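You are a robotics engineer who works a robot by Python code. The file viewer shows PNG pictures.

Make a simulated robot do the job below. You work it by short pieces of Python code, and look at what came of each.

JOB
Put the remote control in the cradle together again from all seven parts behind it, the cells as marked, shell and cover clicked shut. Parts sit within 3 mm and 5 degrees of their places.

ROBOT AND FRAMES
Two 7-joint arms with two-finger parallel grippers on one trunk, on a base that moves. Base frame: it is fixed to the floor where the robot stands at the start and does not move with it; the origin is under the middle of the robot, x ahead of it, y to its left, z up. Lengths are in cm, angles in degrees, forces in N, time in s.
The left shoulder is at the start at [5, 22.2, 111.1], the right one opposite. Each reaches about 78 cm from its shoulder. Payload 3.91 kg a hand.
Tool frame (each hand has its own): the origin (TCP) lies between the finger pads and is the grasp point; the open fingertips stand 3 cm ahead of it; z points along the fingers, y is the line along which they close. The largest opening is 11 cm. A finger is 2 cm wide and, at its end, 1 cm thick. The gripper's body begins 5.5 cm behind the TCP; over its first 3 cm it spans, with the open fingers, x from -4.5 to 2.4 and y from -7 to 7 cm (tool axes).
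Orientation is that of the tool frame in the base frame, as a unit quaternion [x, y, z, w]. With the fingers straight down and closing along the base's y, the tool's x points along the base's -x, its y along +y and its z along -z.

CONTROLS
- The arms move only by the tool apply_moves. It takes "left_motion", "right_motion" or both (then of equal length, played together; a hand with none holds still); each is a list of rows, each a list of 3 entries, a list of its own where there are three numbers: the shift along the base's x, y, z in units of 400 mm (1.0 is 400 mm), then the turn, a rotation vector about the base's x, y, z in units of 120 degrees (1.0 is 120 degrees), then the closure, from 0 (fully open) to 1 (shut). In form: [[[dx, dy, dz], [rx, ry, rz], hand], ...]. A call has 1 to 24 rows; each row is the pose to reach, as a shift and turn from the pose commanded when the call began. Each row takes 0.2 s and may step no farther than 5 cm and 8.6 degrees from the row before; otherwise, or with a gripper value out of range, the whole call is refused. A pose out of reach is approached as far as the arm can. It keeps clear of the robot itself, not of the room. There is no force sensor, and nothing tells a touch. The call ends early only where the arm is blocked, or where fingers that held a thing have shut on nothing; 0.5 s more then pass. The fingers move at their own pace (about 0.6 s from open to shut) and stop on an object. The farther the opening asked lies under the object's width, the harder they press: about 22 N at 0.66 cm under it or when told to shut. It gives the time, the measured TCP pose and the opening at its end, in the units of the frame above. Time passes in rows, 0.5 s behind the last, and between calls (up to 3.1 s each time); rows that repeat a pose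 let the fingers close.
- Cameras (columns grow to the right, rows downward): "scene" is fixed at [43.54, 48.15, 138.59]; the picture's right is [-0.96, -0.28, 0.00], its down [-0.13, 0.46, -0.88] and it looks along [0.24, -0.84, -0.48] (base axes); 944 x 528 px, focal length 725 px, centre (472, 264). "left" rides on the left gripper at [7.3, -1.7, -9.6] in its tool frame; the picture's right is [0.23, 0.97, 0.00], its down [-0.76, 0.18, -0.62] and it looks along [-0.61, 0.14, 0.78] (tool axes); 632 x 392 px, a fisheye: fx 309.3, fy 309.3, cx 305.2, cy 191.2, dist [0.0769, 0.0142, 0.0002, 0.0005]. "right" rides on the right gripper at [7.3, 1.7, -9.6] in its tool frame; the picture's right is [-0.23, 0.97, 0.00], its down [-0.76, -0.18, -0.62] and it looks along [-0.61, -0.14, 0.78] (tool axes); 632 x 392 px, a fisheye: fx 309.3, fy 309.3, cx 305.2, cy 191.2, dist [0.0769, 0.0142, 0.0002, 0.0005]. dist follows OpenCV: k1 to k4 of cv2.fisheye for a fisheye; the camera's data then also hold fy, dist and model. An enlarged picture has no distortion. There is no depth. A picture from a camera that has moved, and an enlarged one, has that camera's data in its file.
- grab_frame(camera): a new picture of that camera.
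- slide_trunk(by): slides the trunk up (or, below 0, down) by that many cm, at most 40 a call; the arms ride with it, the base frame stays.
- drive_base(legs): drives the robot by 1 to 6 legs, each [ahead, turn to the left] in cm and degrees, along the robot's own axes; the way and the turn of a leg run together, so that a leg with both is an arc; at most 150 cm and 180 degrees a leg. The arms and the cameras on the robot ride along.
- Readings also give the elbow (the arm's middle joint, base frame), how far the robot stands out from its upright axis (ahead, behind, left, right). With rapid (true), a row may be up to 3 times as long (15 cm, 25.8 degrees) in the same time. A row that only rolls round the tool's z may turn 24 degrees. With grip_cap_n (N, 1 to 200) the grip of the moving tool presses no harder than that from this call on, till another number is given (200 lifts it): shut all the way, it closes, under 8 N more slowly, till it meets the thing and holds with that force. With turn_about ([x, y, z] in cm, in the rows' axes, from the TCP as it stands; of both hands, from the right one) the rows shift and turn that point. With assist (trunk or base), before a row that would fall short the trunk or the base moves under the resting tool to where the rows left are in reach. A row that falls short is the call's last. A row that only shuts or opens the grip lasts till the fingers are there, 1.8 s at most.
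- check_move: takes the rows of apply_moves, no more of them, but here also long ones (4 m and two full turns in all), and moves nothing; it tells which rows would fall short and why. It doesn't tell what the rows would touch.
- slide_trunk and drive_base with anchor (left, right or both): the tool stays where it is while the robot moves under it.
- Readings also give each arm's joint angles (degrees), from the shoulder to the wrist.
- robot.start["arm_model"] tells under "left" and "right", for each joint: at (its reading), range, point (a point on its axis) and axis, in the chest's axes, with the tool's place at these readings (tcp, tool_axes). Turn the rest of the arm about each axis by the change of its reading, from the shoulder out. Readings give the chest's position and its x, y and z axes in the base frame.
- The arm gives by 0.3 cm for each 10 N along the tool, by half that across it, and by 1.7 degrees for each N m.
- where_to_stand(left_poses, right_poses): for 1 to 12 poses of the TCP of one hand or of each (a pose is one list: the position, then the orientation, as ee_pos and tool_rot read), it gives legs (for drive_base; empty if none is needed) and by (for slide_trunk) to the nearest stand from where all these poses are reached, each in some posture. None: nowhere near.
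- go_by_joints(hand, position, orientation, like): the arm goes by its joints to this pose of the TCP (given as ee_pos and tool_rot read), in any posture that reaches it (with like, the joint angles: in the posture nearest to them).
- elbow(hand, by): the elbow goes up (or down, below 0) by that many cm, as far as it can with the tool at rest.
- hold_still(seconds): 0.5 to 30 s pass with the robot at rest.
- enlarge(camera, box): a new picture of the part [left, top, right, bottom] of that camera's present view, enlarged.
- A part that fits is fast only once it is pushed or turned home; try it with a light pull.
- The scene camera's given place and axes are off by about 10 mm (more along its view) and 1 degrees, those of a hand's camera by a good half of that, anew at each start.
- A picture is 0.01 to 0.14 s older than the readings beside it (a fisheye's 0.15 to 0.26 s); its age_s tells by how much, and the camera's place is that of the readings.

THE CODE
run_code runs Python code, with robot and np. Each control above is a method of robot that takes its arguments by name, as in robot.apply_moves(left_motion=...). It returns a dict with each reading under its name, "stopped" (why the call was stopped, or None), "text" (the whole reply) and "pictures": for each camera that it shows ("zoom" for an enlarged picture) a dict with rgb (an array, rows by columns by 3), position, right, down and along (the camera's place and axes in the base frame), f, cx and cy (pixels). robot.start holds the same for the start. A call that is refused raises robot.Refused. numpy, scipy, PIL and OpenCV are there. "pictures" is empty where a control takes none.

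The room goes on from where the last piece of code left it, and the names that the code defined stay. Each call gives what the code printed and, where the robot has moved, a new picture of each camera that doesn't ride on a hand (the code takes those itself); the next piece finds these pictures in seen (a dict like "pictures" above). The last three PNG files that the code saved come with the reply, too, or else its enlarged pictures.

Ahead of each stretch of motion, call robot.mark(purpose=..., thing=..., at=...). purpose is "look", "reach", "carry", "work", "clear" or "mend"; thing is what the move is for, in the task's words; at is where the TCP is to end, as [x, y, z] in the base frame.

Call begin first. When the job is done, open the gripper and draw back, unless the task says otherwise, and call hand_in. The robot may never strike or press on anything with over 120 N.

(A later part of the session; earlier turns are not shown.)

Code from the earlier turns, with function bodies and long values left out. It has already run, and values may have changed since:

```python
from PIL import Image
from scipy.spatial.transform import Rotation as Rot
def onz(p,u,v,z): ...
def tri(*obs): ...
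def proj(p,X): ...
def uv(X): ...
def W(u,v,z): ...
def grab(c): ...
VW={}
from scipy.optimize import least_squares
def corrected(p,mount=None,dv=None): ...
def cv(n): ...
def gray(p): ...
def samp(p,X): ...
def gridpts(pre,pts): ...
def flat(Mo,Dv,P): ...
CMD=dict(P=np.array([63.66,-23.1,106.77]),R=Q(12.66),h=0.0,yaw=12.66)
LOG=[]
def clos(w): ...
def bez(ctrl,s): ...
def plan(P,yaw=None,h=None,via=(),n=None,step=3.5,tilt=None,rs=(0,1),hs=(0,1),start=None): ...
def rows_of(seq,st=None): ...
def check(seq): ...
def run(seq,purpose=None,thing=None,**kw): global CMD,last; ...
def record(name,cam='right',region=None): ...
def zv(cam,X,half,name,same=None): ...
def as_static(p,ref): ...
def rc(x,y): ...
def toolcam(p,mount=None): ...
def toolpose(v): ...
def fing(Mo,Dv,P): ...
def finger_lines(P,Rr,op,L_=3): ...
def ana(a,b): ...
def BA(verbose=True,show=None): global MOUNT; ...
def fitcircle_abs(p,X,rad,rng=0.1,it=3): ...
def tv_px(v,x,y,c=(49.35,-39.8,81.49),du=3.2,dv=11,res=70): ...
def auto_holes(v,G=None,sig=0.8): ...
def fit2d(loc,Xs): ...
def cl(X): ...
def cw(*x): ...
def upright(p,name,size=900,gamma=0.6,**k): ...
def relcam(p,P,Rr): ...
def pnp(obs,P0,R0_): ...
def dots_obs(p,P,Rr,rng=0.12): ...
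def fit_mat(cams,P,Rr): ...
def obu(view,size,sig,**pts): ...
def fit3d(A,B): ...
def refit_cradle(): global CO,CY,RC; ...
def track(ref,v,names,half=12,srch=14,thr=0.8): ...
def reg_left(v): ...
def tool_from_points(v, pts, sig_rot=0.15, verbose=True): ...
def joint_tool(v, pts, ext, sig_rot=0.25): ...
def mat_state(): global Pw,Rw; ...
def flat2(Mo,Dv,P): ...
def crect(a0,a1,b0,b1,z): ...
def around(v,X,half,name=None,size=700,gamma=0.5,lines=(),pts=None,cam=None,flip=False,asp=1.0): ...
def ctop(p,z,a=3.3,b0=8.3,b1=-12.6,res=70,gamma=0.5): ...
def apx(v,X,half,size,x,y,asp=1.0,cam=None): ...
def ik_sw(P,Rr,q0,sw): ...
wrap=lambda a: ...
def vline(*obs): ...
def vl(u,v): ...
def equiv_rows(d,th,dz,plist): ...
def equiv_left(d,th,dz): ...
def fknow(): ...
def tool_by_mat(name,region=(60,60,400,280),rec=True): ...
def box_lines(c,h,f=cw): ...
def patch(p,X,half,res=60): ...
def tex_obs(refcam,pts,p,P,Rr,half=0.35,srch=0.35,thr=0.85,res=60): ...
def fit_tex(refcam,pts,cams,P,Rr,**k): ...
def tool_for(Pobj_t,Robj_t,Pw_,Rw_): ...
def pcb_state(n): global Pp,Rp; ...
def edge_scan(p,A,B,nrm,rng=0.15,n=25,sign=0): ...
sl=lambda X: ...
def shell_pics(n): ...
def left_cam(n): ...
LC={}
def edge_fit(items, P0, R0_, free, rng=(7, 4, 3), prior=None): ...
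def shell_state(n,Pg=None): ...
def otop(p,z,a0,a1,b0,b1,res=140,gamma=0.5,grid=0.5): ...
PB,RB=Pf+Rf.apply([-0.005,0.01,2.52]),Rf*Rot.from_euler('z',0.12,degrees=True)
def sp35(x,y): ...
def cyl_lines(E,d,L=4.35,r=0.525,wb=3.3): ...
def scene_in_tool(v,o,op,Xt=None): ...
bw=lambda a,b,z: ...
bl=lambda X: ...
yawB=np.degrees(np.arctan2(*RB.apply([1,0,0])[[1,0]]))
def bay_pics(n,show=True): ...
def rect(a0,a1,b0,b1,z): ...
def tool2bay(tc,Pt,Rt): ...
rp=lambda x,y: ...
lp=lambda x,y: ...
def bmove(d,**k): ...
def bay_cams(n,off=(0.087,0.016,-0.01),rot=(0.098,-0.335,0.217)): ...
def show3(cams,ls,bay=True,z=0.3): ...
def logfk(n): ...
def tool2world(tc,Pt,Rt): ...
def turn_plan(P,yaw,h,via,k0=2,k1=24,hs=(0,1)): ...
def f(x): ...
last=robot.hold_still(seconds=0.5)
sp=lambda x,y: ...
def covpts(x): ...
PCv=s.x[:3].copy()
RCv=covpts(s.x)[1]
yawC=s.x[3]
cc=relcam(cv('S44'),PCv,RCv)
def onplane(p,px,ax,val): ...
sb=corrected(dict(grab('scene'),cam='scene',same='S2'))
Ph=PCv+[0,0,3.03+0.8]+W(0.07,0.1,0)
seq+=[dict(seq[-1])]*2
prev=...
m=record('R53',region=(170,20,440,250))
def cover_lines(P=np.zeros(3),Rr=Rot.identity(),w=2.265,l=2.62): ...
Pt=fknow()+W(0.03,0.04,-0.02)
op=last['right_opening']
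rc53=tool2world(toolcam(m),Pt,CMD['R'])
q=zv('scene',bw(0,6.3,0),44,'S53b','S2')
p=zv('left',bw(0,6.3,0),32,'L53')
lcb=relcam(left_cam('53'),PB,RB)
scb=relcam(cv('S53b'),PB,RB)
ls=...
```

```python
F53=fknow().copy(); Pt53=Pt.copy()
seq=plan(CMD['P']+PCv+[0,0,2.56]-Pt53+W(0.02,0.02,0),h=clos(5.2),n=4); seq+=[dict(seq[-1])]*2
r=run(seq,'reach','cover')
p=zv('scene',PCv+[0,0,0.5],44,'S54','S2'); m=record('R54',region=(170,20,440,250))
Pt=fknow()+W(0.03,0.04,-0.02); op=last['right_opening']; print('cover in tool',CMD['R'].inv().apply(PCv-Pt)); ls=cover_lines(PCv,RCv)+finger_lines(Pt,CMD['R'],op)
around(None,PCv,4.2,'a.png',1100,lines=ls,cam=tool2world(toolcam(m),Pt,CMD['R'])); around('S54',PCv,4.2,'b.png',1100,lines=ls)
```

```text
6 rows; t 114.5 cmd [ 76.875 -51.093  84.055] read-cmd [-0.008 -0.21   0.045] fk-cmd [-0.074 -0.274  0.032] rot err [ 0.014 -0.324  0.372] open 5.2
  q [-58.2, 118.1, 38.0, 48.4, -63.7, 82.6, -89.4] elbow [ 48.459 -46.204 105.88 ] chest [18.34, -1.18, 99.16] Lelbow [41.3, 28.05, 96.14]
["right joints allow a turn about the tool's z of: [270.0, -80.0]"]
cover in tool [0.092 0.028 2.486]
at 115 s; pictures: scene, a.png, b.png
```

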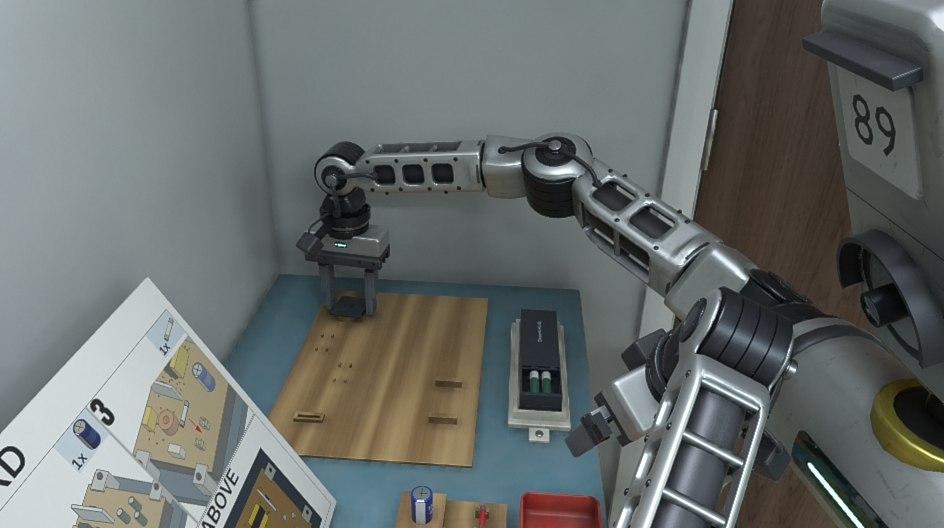

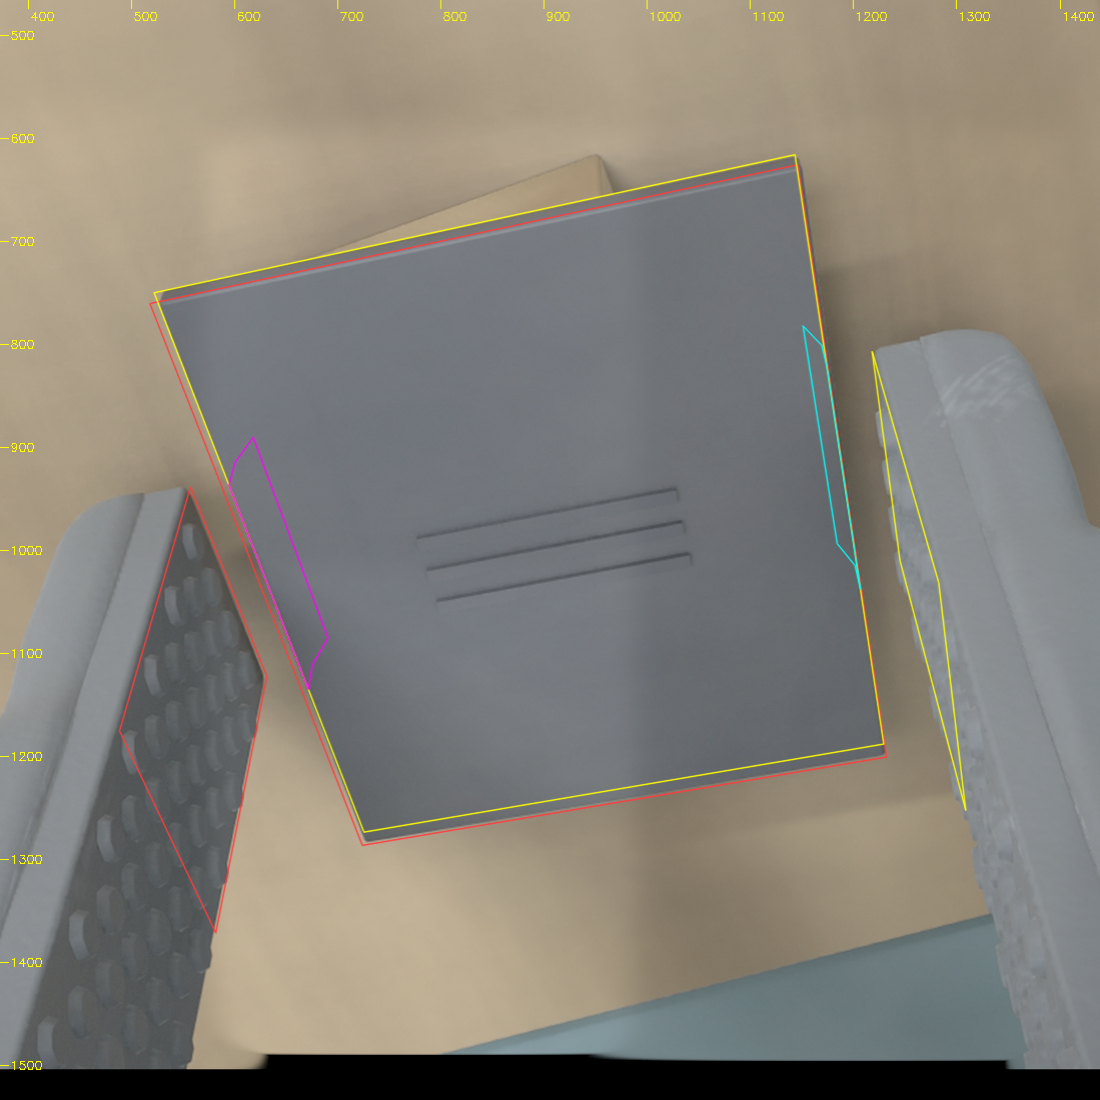

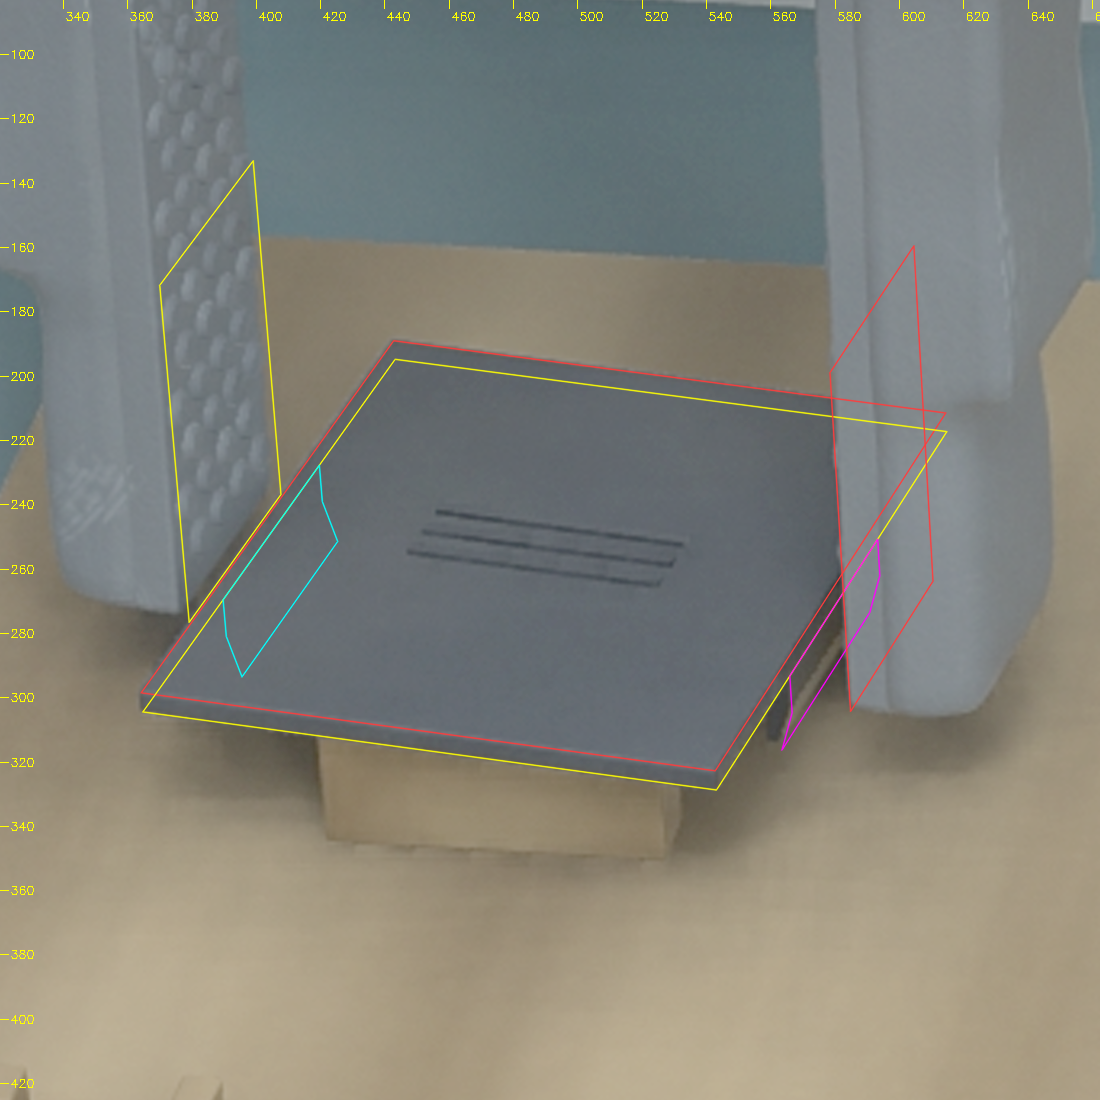

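```python
r=run([dict(CMD,h=clos(4.0))]*3,'reach','cover',grip_cap_n=7.5)
p=zv('scene',PCv+[0,0,0.5],44,'S55','S2'); m=record('R55',region=(170,20,440,250))
Pt=fknow()+W(0.03,0.04,-0.02); op=last['right_opening']; print('cover in tool',CMD['R'].inv().apply(PCv-Pt)); ls=cover_lines(PCv,RCv)[:2]
around(None,PCv,4.2,'a.png',1100,lines=ls,cam=tool2world(toolcam(m),Pt,CMD['R'])); around('S55',PCv,4.2,'b.png',1100,lines=ls)
# the recess, measured in the free views
scb=relcam(cv('S53b'),PB,RB); lcb=relcam(dict(VW['L53'],**LC['53']),PB,RB)
ls=[rect(-2.3+0.01,2.3+0.01,3.67+0.09,9.07+0.09,0)]
Image.fromarray(np.hstack([around(None,np.array([0,6.4,0]),3.8,None,1000,lines=ls,cam=lcb,flip=True),around(None,np.array([0,6.4,0]),2.8,None,1000,lines=ls,cam=scb)])).save('c.png')
```

```text
3 rows; t 115.9 cmd [ 76.875 -51.093  84.055] read-cmd [-0.008 -0.21   0.035] fk-cmd [-0.074 -0.274  0.032] rot err [ 0.014 -0.324  0.372] open 4.52
  q [-58.2, 118.1, 38.0, 48.4, -63.7, 82.6, -89.4] elbow [ 48.459 -46.204 105.88 ] chest [18.34, -1.18, 99.16] Lelbow [41.3, 28.05, 96.14]
["right joints allow a turn about the tool's z of: [270.0, -80.0]"]
cover in tool [0.092 0.028 2.486]
at 116 s; pictures: scene, a.png, b.png, c.png
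```

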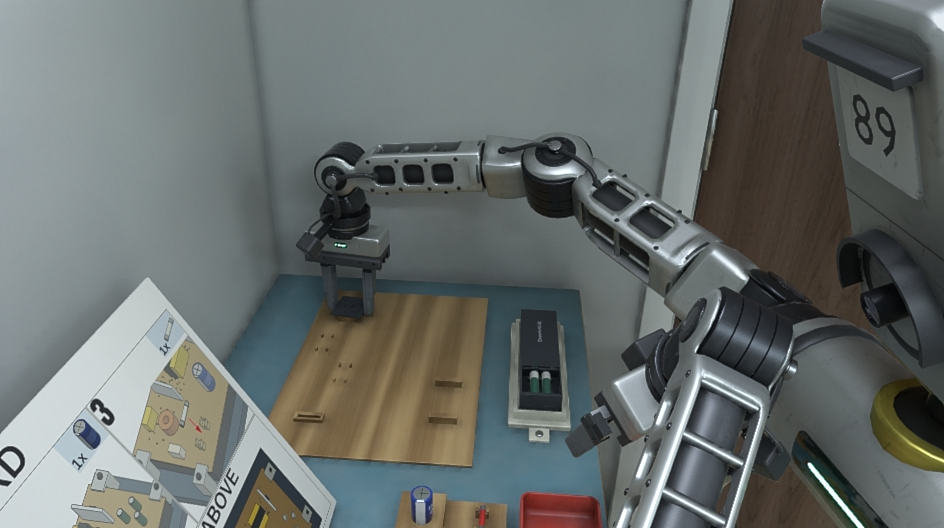

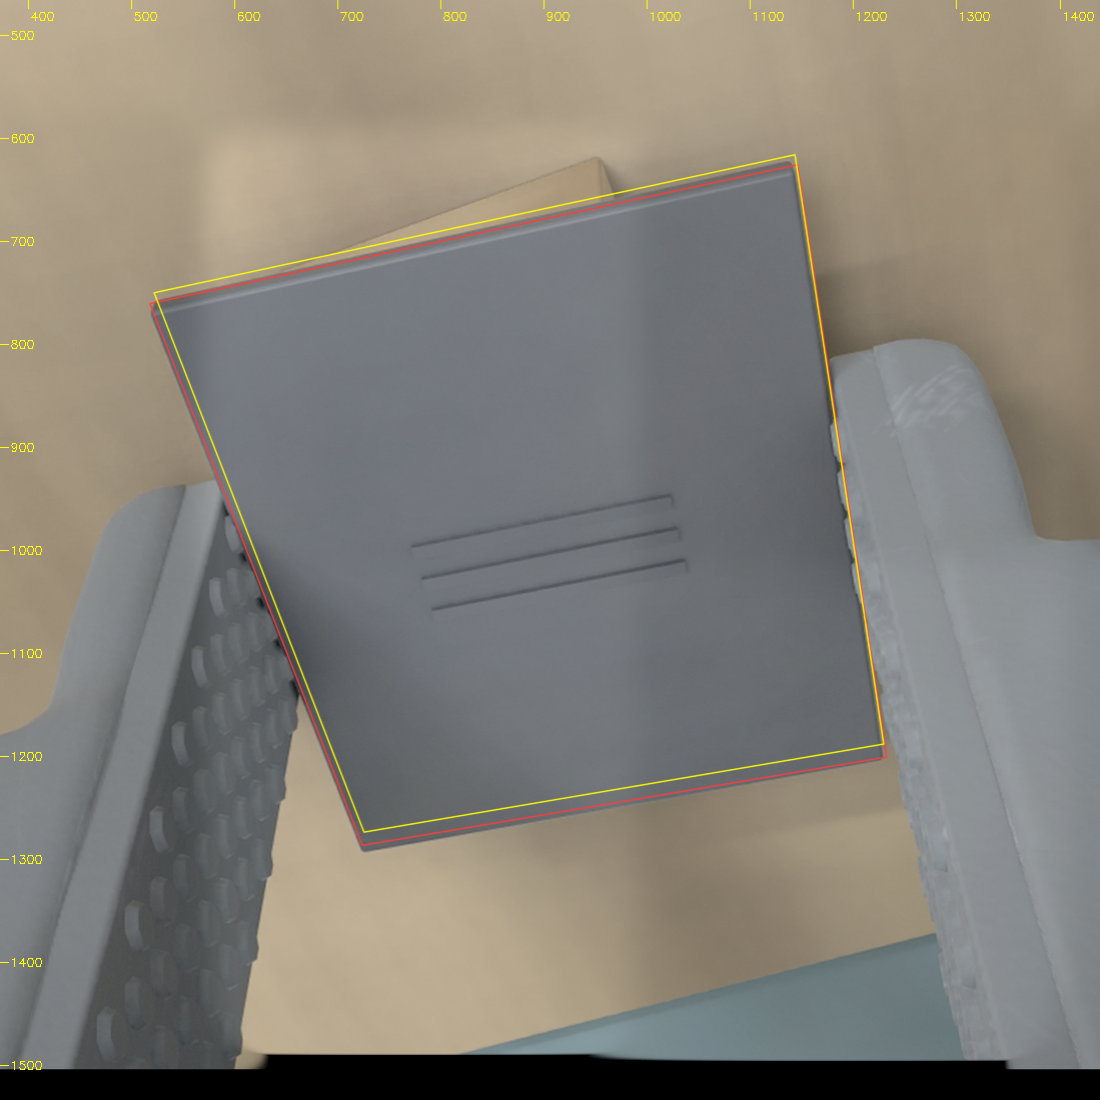

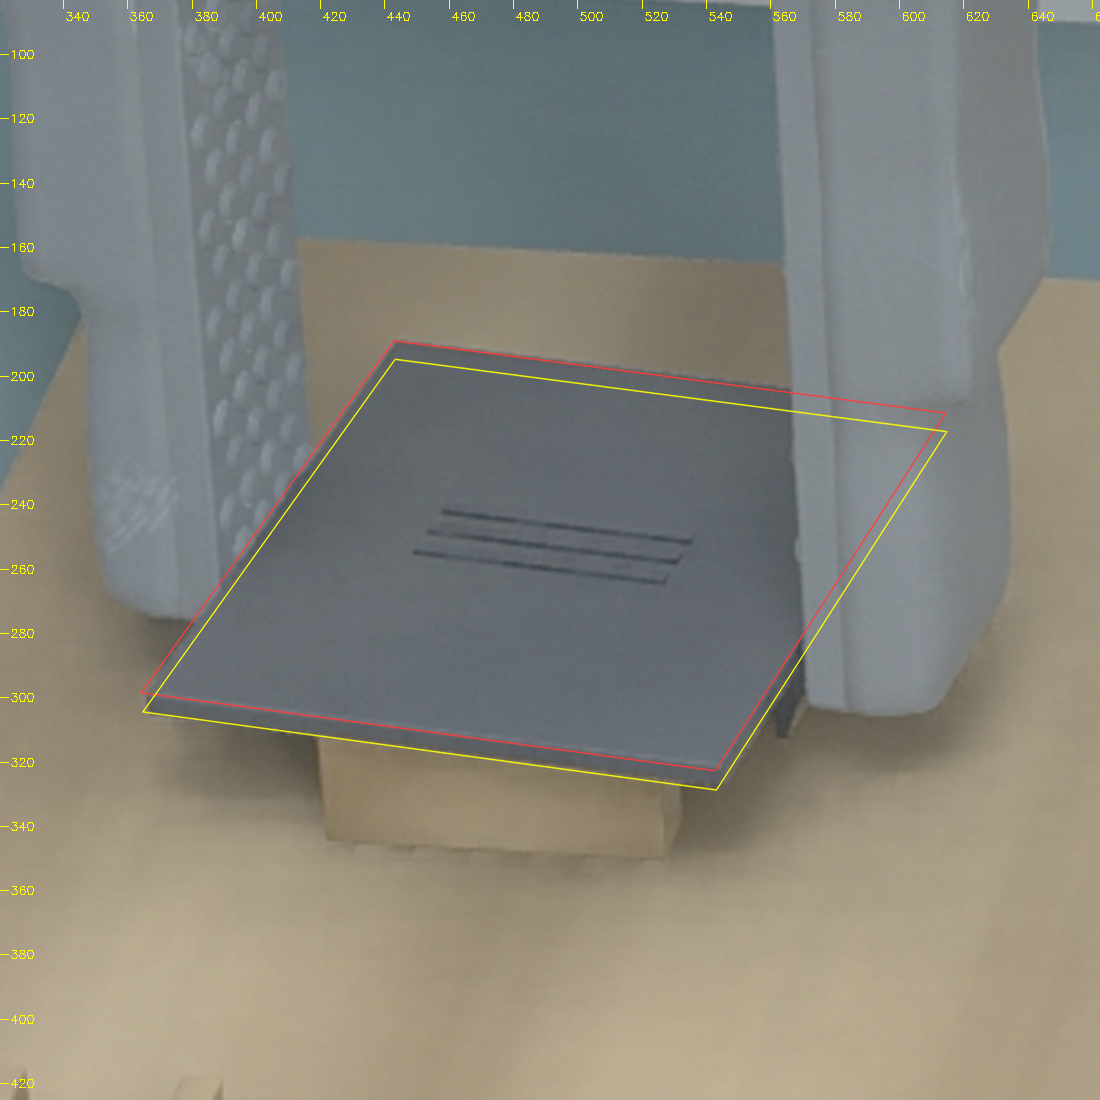

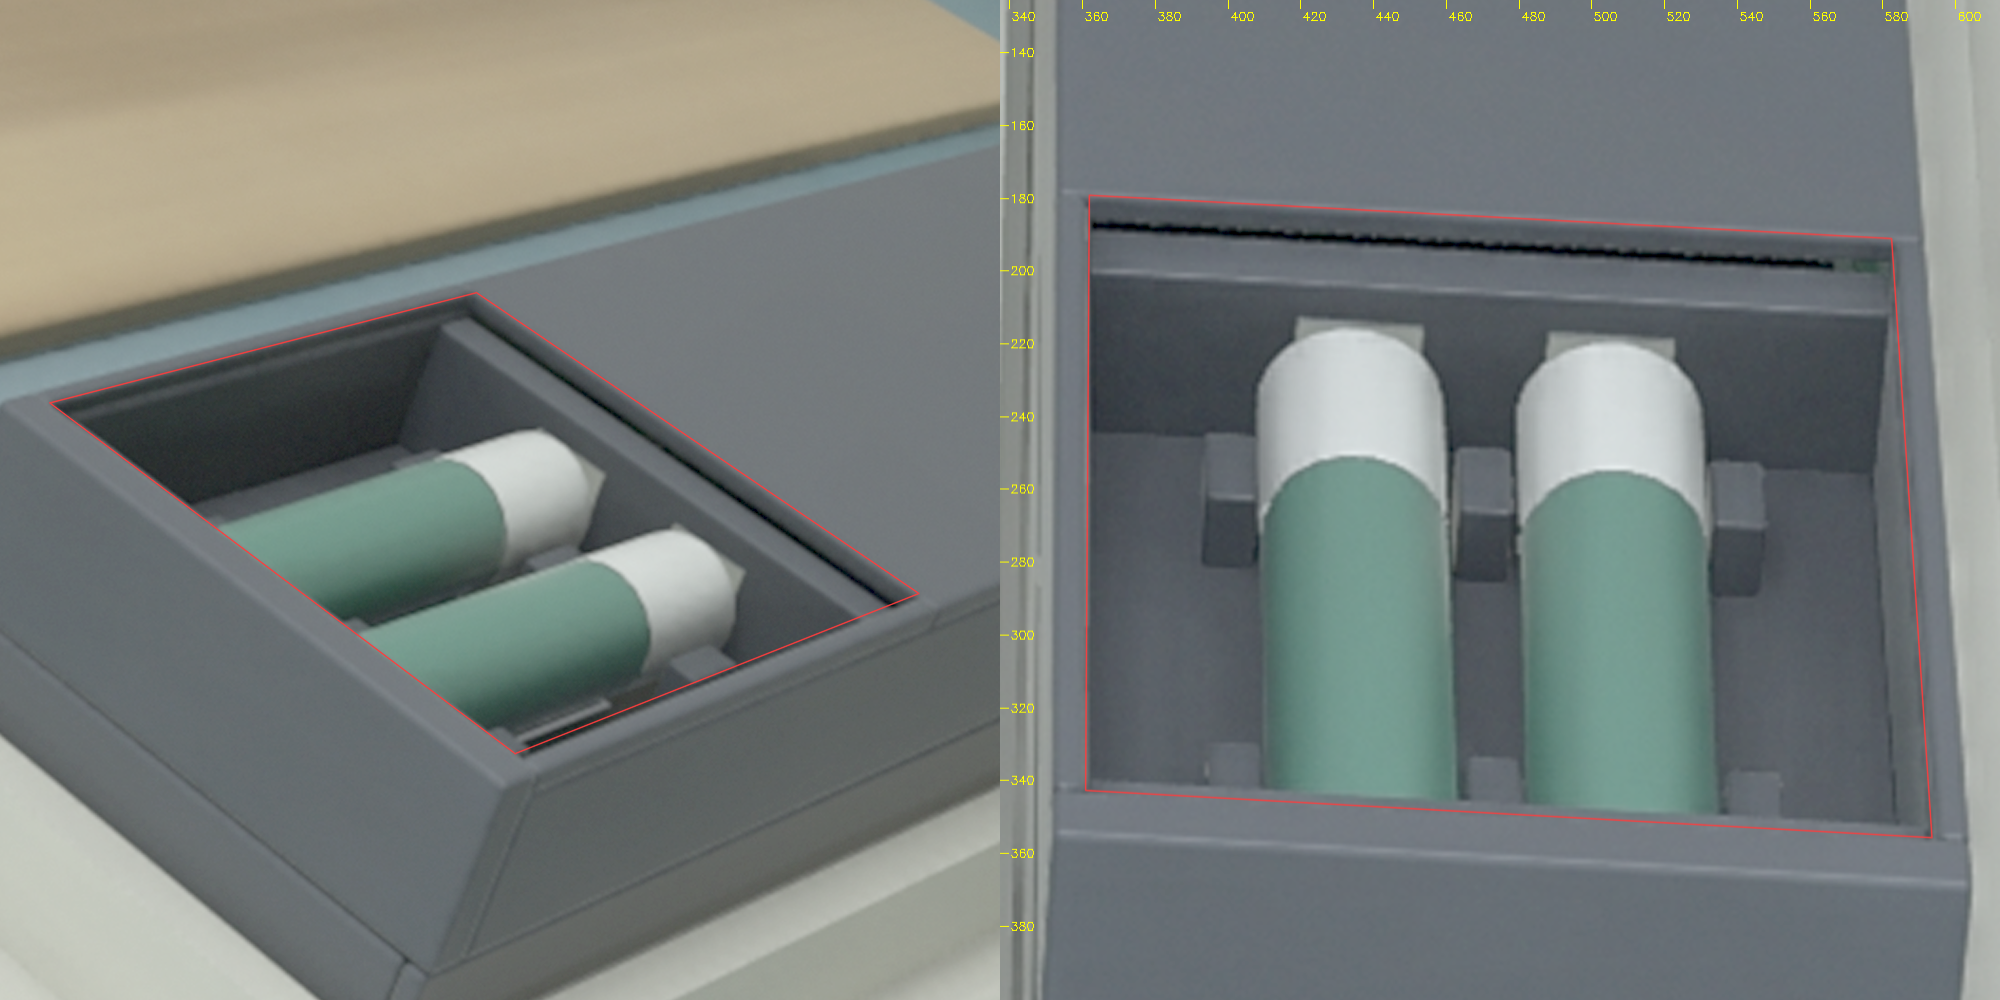

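```python
Cc=np.array([0,6.4,0.])
lp=lambda x,y: apx(None,Cc,3.8,1000,999-x,999-y,cam=lcb); sp=lambda x,y: apx(None,Cc,2.8,1000,x,y,cam=scb)
REC=np.array([tri((lcb,*lp(*a)),(scb,*sp(*b)))[0] for a,b in(((52,403),(85,788)),((477,292),(88,193)),((916,595),(890,236)),((518,755),(930,836)))]); print(REC,REC.mean(0))
Ph=bw(0.04,6.56,1.3+2.48)
seq=plan(Ph,yaw=yawB-90-0.15,via=[CMD['P']+[0,0,5.5],CMD['P']+[0,0,6.5],Ph+[0,0,2.5]],rs=(0.15,0.9),step=3.0); seq+=[dict(seq[-1])]*2
r=run(seq,'carry','cover')
def cov_pics(n):
    m=record('R'+n,region=(160,10,440,250)); p=zv('left',bw(0,6.3,0),36,'L'+n); q=zv('scene',bw(0,6.3,0),44,'S'+n,'S2')
def show_cov(cams,P,Rr=Rot.identity(),rec=True):
    ls=cover_lines(P,Rr)[:2]+([rect(-2.285,2.315,3.73,9.16,0)] if rec else [])
    around(None,np.array([0,7.,0.3]),3.5,'a.png',1200,lines=ls,cam=cams[0]); around(None,np.array([0,6.5,0.3]),4,'b.png',1200,lines=ls,cam=cams[1],flip=True); around(None,np.array([0,6.5,0.3]),3.2,'c.png',1200,lines=ls,cam=cams[2])
cov_pics('56'); cams=bay_cams('56',off=(0.05,0.01,-0.01)); Pp=bl(fknow())+[0.05,0.05,-2.48]; print('pred',Pp); show_cov(cams,Pp)
```

```text
[[ 2.309  9.127 -0.014]
 [ 2.315  3.738 -0.005]
 [-2.28   3.741 -0.019]
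 [-2.288  9.104 -0.037]] [ 0.014  6.427 -0.019]
18 rows; t 119.6 cmd [ 49.182 -33.465  87.795] read-cmd [-0.136 -0.244 -0.085] fk-cmd [-0.21  -0.39  -0.118] rot err [ 0.018 -0.161  0.152] open 4.52
  q [-42.0, 74.8, 68.7, 140.5, -77.0, 114.8, -35.0] elbow [ 32.426 -54.3    94.02 ] chest [18.34, -1.18, 99.16] Lelbow [41.3, 28.05, 96.14]
["right joints allow a turn about the tool's z of: [200.0, -130.0]"]
LW56 10 marks; shift [-0.034  0.008  0.011  0.032 -0.001 -0.001] res [0.3 0.2 0.2 0.1 0.2 0.3 0.2 0.1 0.4 0.2]
pred [-0.126  6.223  1.182]
at 120 s; pictures: scene, a.png, b.png, c.png
```

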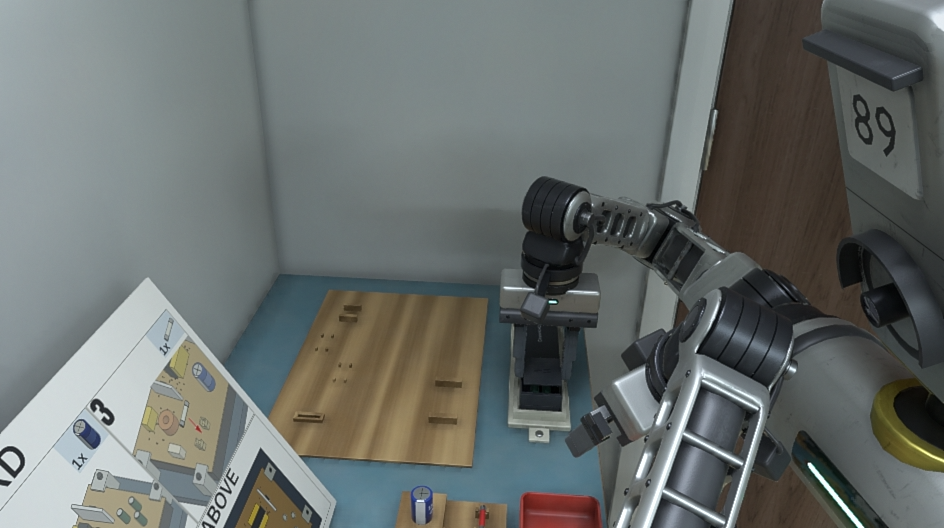

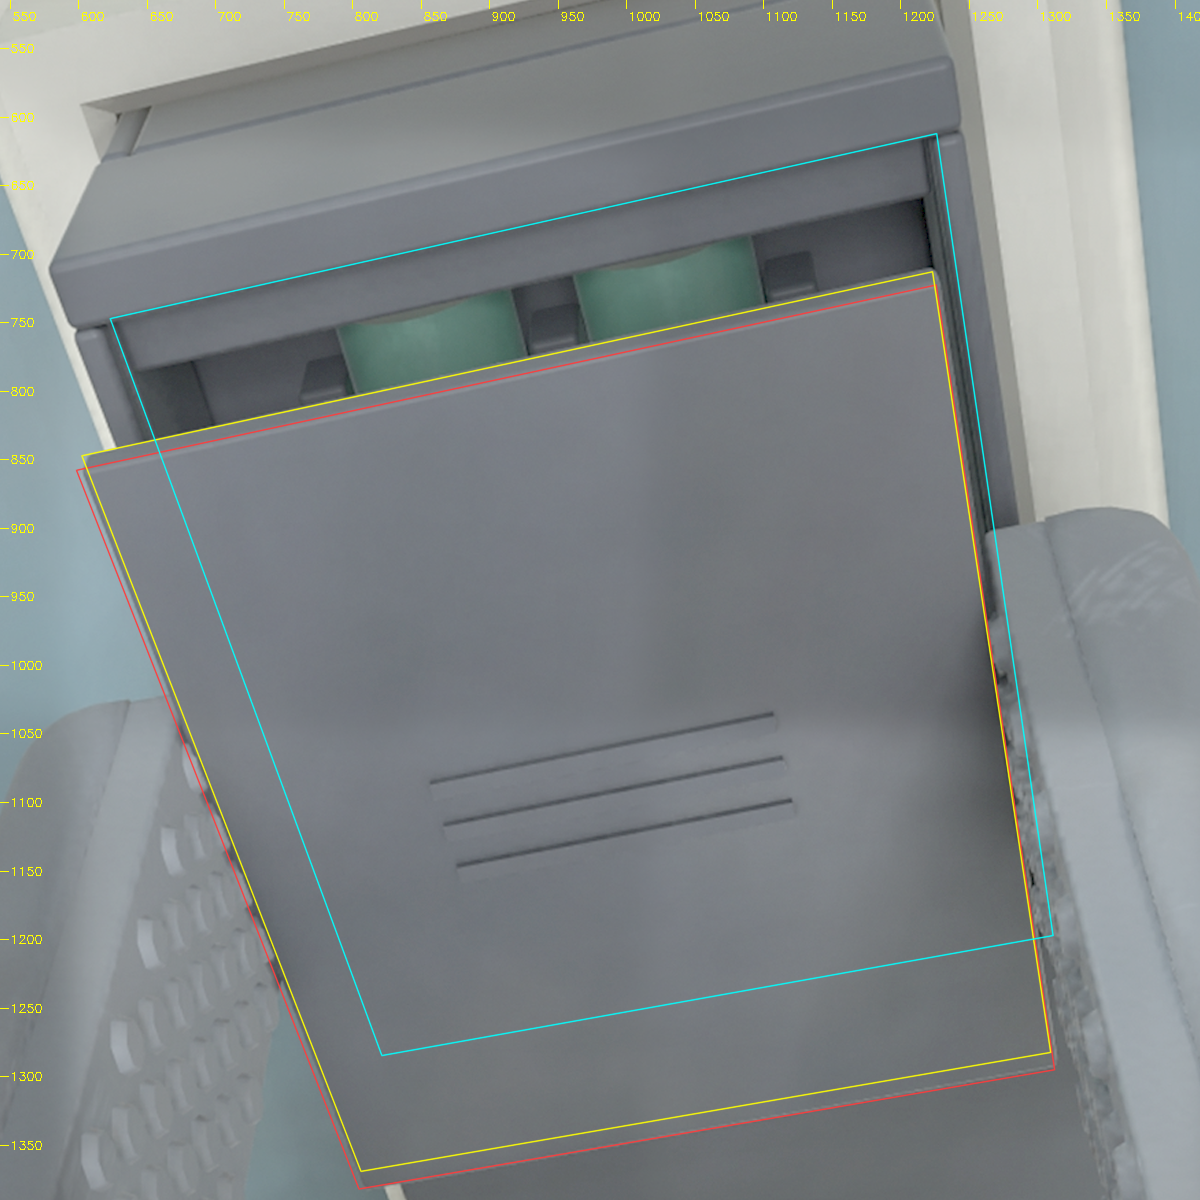

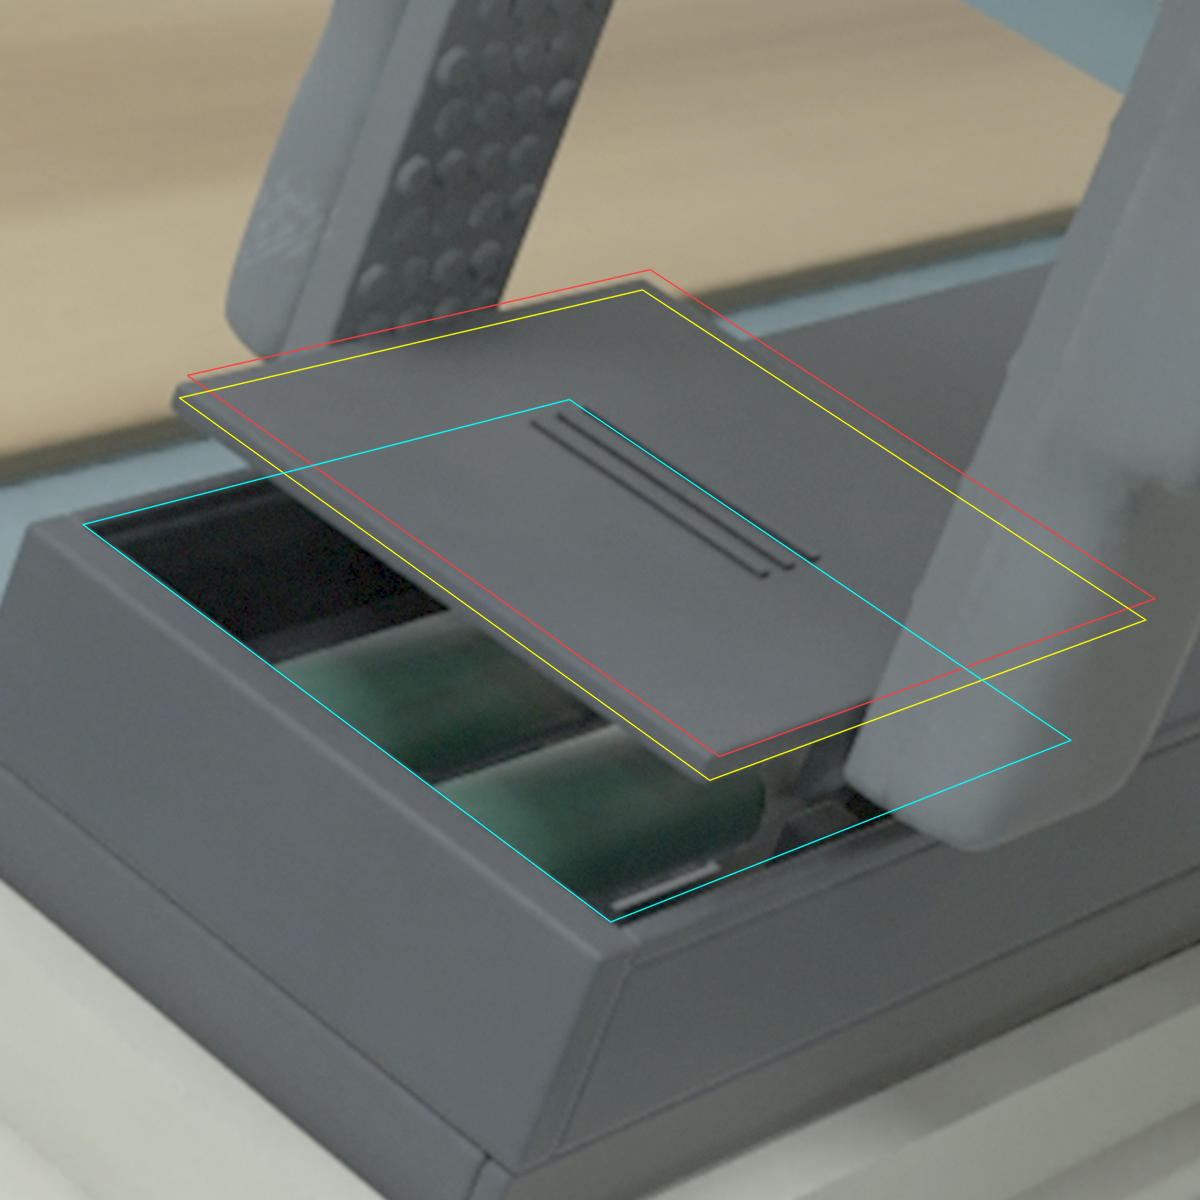

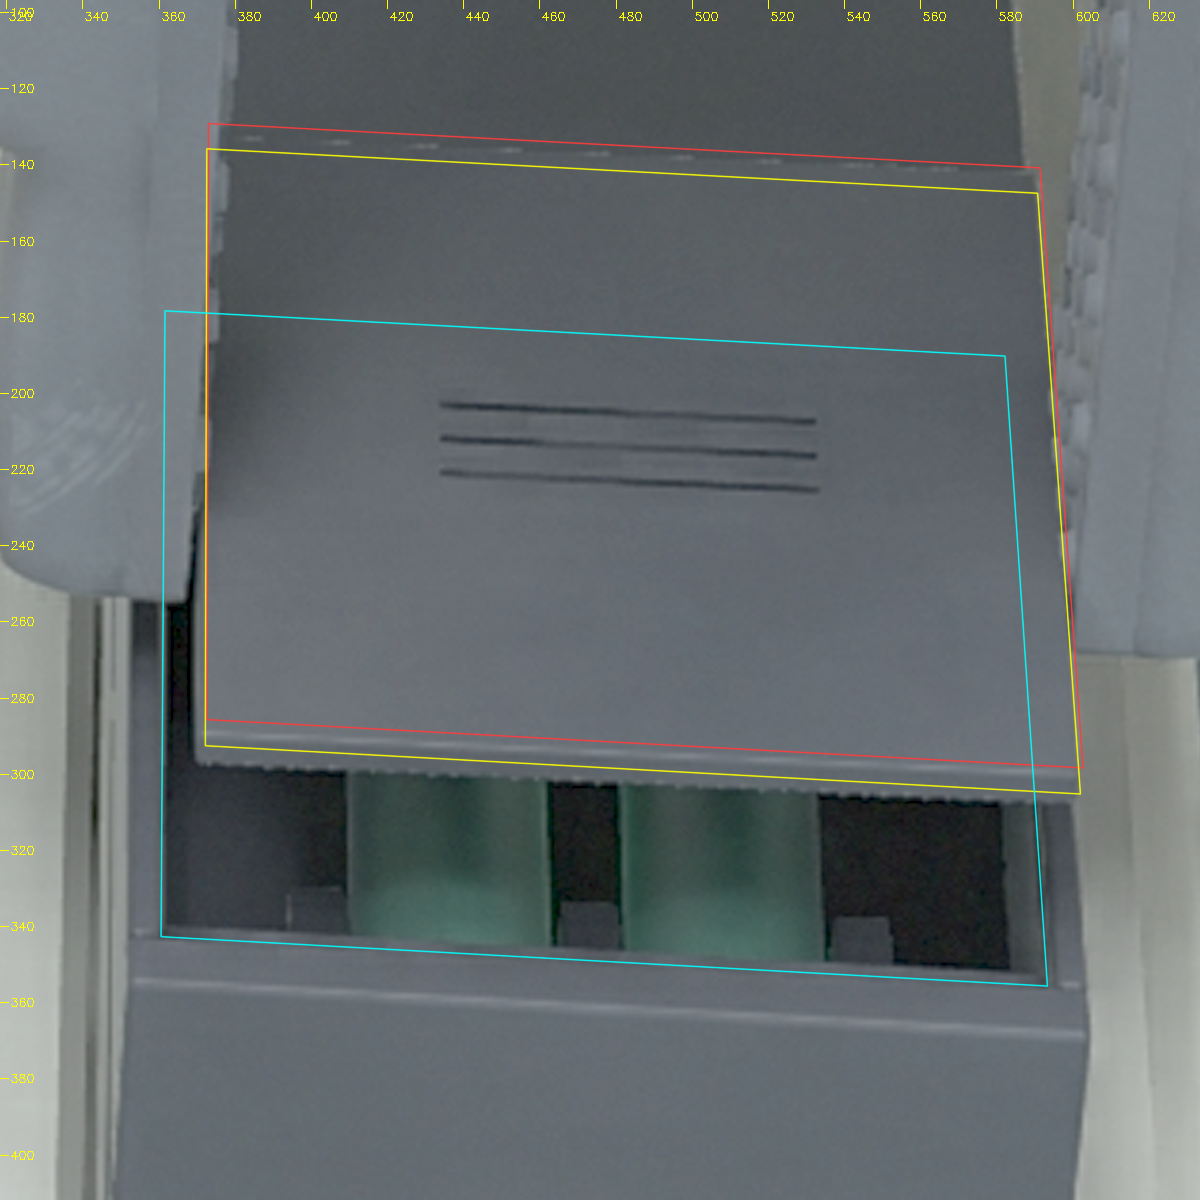

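```python
def cov_fit(cams,L,S,P0,R_=None,w=2.27,l=2.62):
    lp=lambda x,y: apx(None,np.array([0,6.5,0.3]),4,1200,1199-x,1199-y,cam=cams[1]); sp=lambda x,y: apx(None,np.array([0,6.5,0.3]),3.2,1200,x,y,cam=cams[2]); rp=lambda x,y: apx(None,np.array([0,7.,0.3]),3.5,1200,x,y,cam=cams[0])
    ob_=[(cams[1],k,lp(*q),1) for k,q in L]+[(cams[2],k,sp(*q),0.7) for k,q in S]+[(cams[0],k,rp(*q),4) for k,q in (R_ or [])]
    def f(x):
        Rr=Rot.from_rotvec(x[3:],degrees=True); return np.concatenate([(proj(c,x[:3]+Rr.apply(np.array(k)*[w,l,0.19]))[0]-q)/sg for c,k,q,sg in ob_])
    s=least_squares(f,np.r_[P0,0,0,0]); print('cover',s.x,'res',s.fun.round(1)); return s.x
x56=cov_fit(cams,[((1,1,0),(178,384)),((1,-1,0),(641,277)),((-1,1,0),(709,760)),((1,1,-1),(171,408))],[((1,1,0),(196,732)),((-1,1,0),(1078,776)),((-1,-1,0),(1037,172)),((1,1,-1),(196,761))],Pp,
 [((-1,1,0),(84,475)),((1,1,0),(938,287)),((1,-1,0),(1056,1066)),((-1,-1,0),(362,1187))])
F56=bl(fknow()); print('recess',REC.mean(0),'yaw',np.degrees(np.arctan2(*(REC[0]+REC[1]-REC[2]-REC[3])[[1,0]])),-np.degrees(np.arctan2(*(REC[0]+REC[3]-REC[2]-REC[1])[[0,1]])))
```

```text
cover [-0.094  6.217  1.116 -0.147  0.556 -0.141] res [-0.5  0.1 -1.3  0.2 -1.2  0.   0.2 -0.5  0.5 -0.1 -1.  -0.5 -0.6  0.2 -0.1 -0.1 -0.  -1.9  0.8 -1.7  0.2 -0.8  0.  -0.5]
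recess [ 0.014  6.427 -0.019] yaw 0.12428389535945397 0.07313041873556407
at 120 s; pictures: none, as the robot has not moved
```

```python
seq=bmove([0.02,0.10,-0.3],yaw=CMD['yaw']+0.2,n=2); seq+=[dict(seq[-1])]*3
r=run(seq,'carry','cover')
cov_pics('57'); cams=bay_cams('57',off=(0.06,0.01,-0.03)); Pp=x56[:3]+[0,0.02,0]+bl(fknow())-F56; print('pred',Pp); show_cov(cams,Pp,Rot.from_rotvec(x56[3:]+[0,0,0.2],degrees=True))
```

```text
5 rows; t 120.7 cmd [ 49.2   -33.364  87.495] read-cmd [-0.078 -0.371  0.135] fk-cmd [-0.019 -0.311  0.046] rot err [ 0.019 -0.161 -0.048] open 4.52
  q [-42.1, 75.3, 68.1, 140.4, -77.4, 114.1, -34.9] elbow [ 32.958 -54.488  93.92 ] chest [18.34, -1.18, 99.16] Lelbow [41.3, 28.05, 96.14]
["right joints allow a turn about the tool's z of: [200.0, -130.0]"]
LW57 10 marks; shift [-0.031  0.     0.002  0.034 -0.027  0.016] res [0.3 0.2 0.3 0.9 0.2 0.5 0.  0.1 0.7 0.2]
pred [0.118 6.412 0.981]
at 121 s; pictures: scene, a.png, b.png, c.png
```

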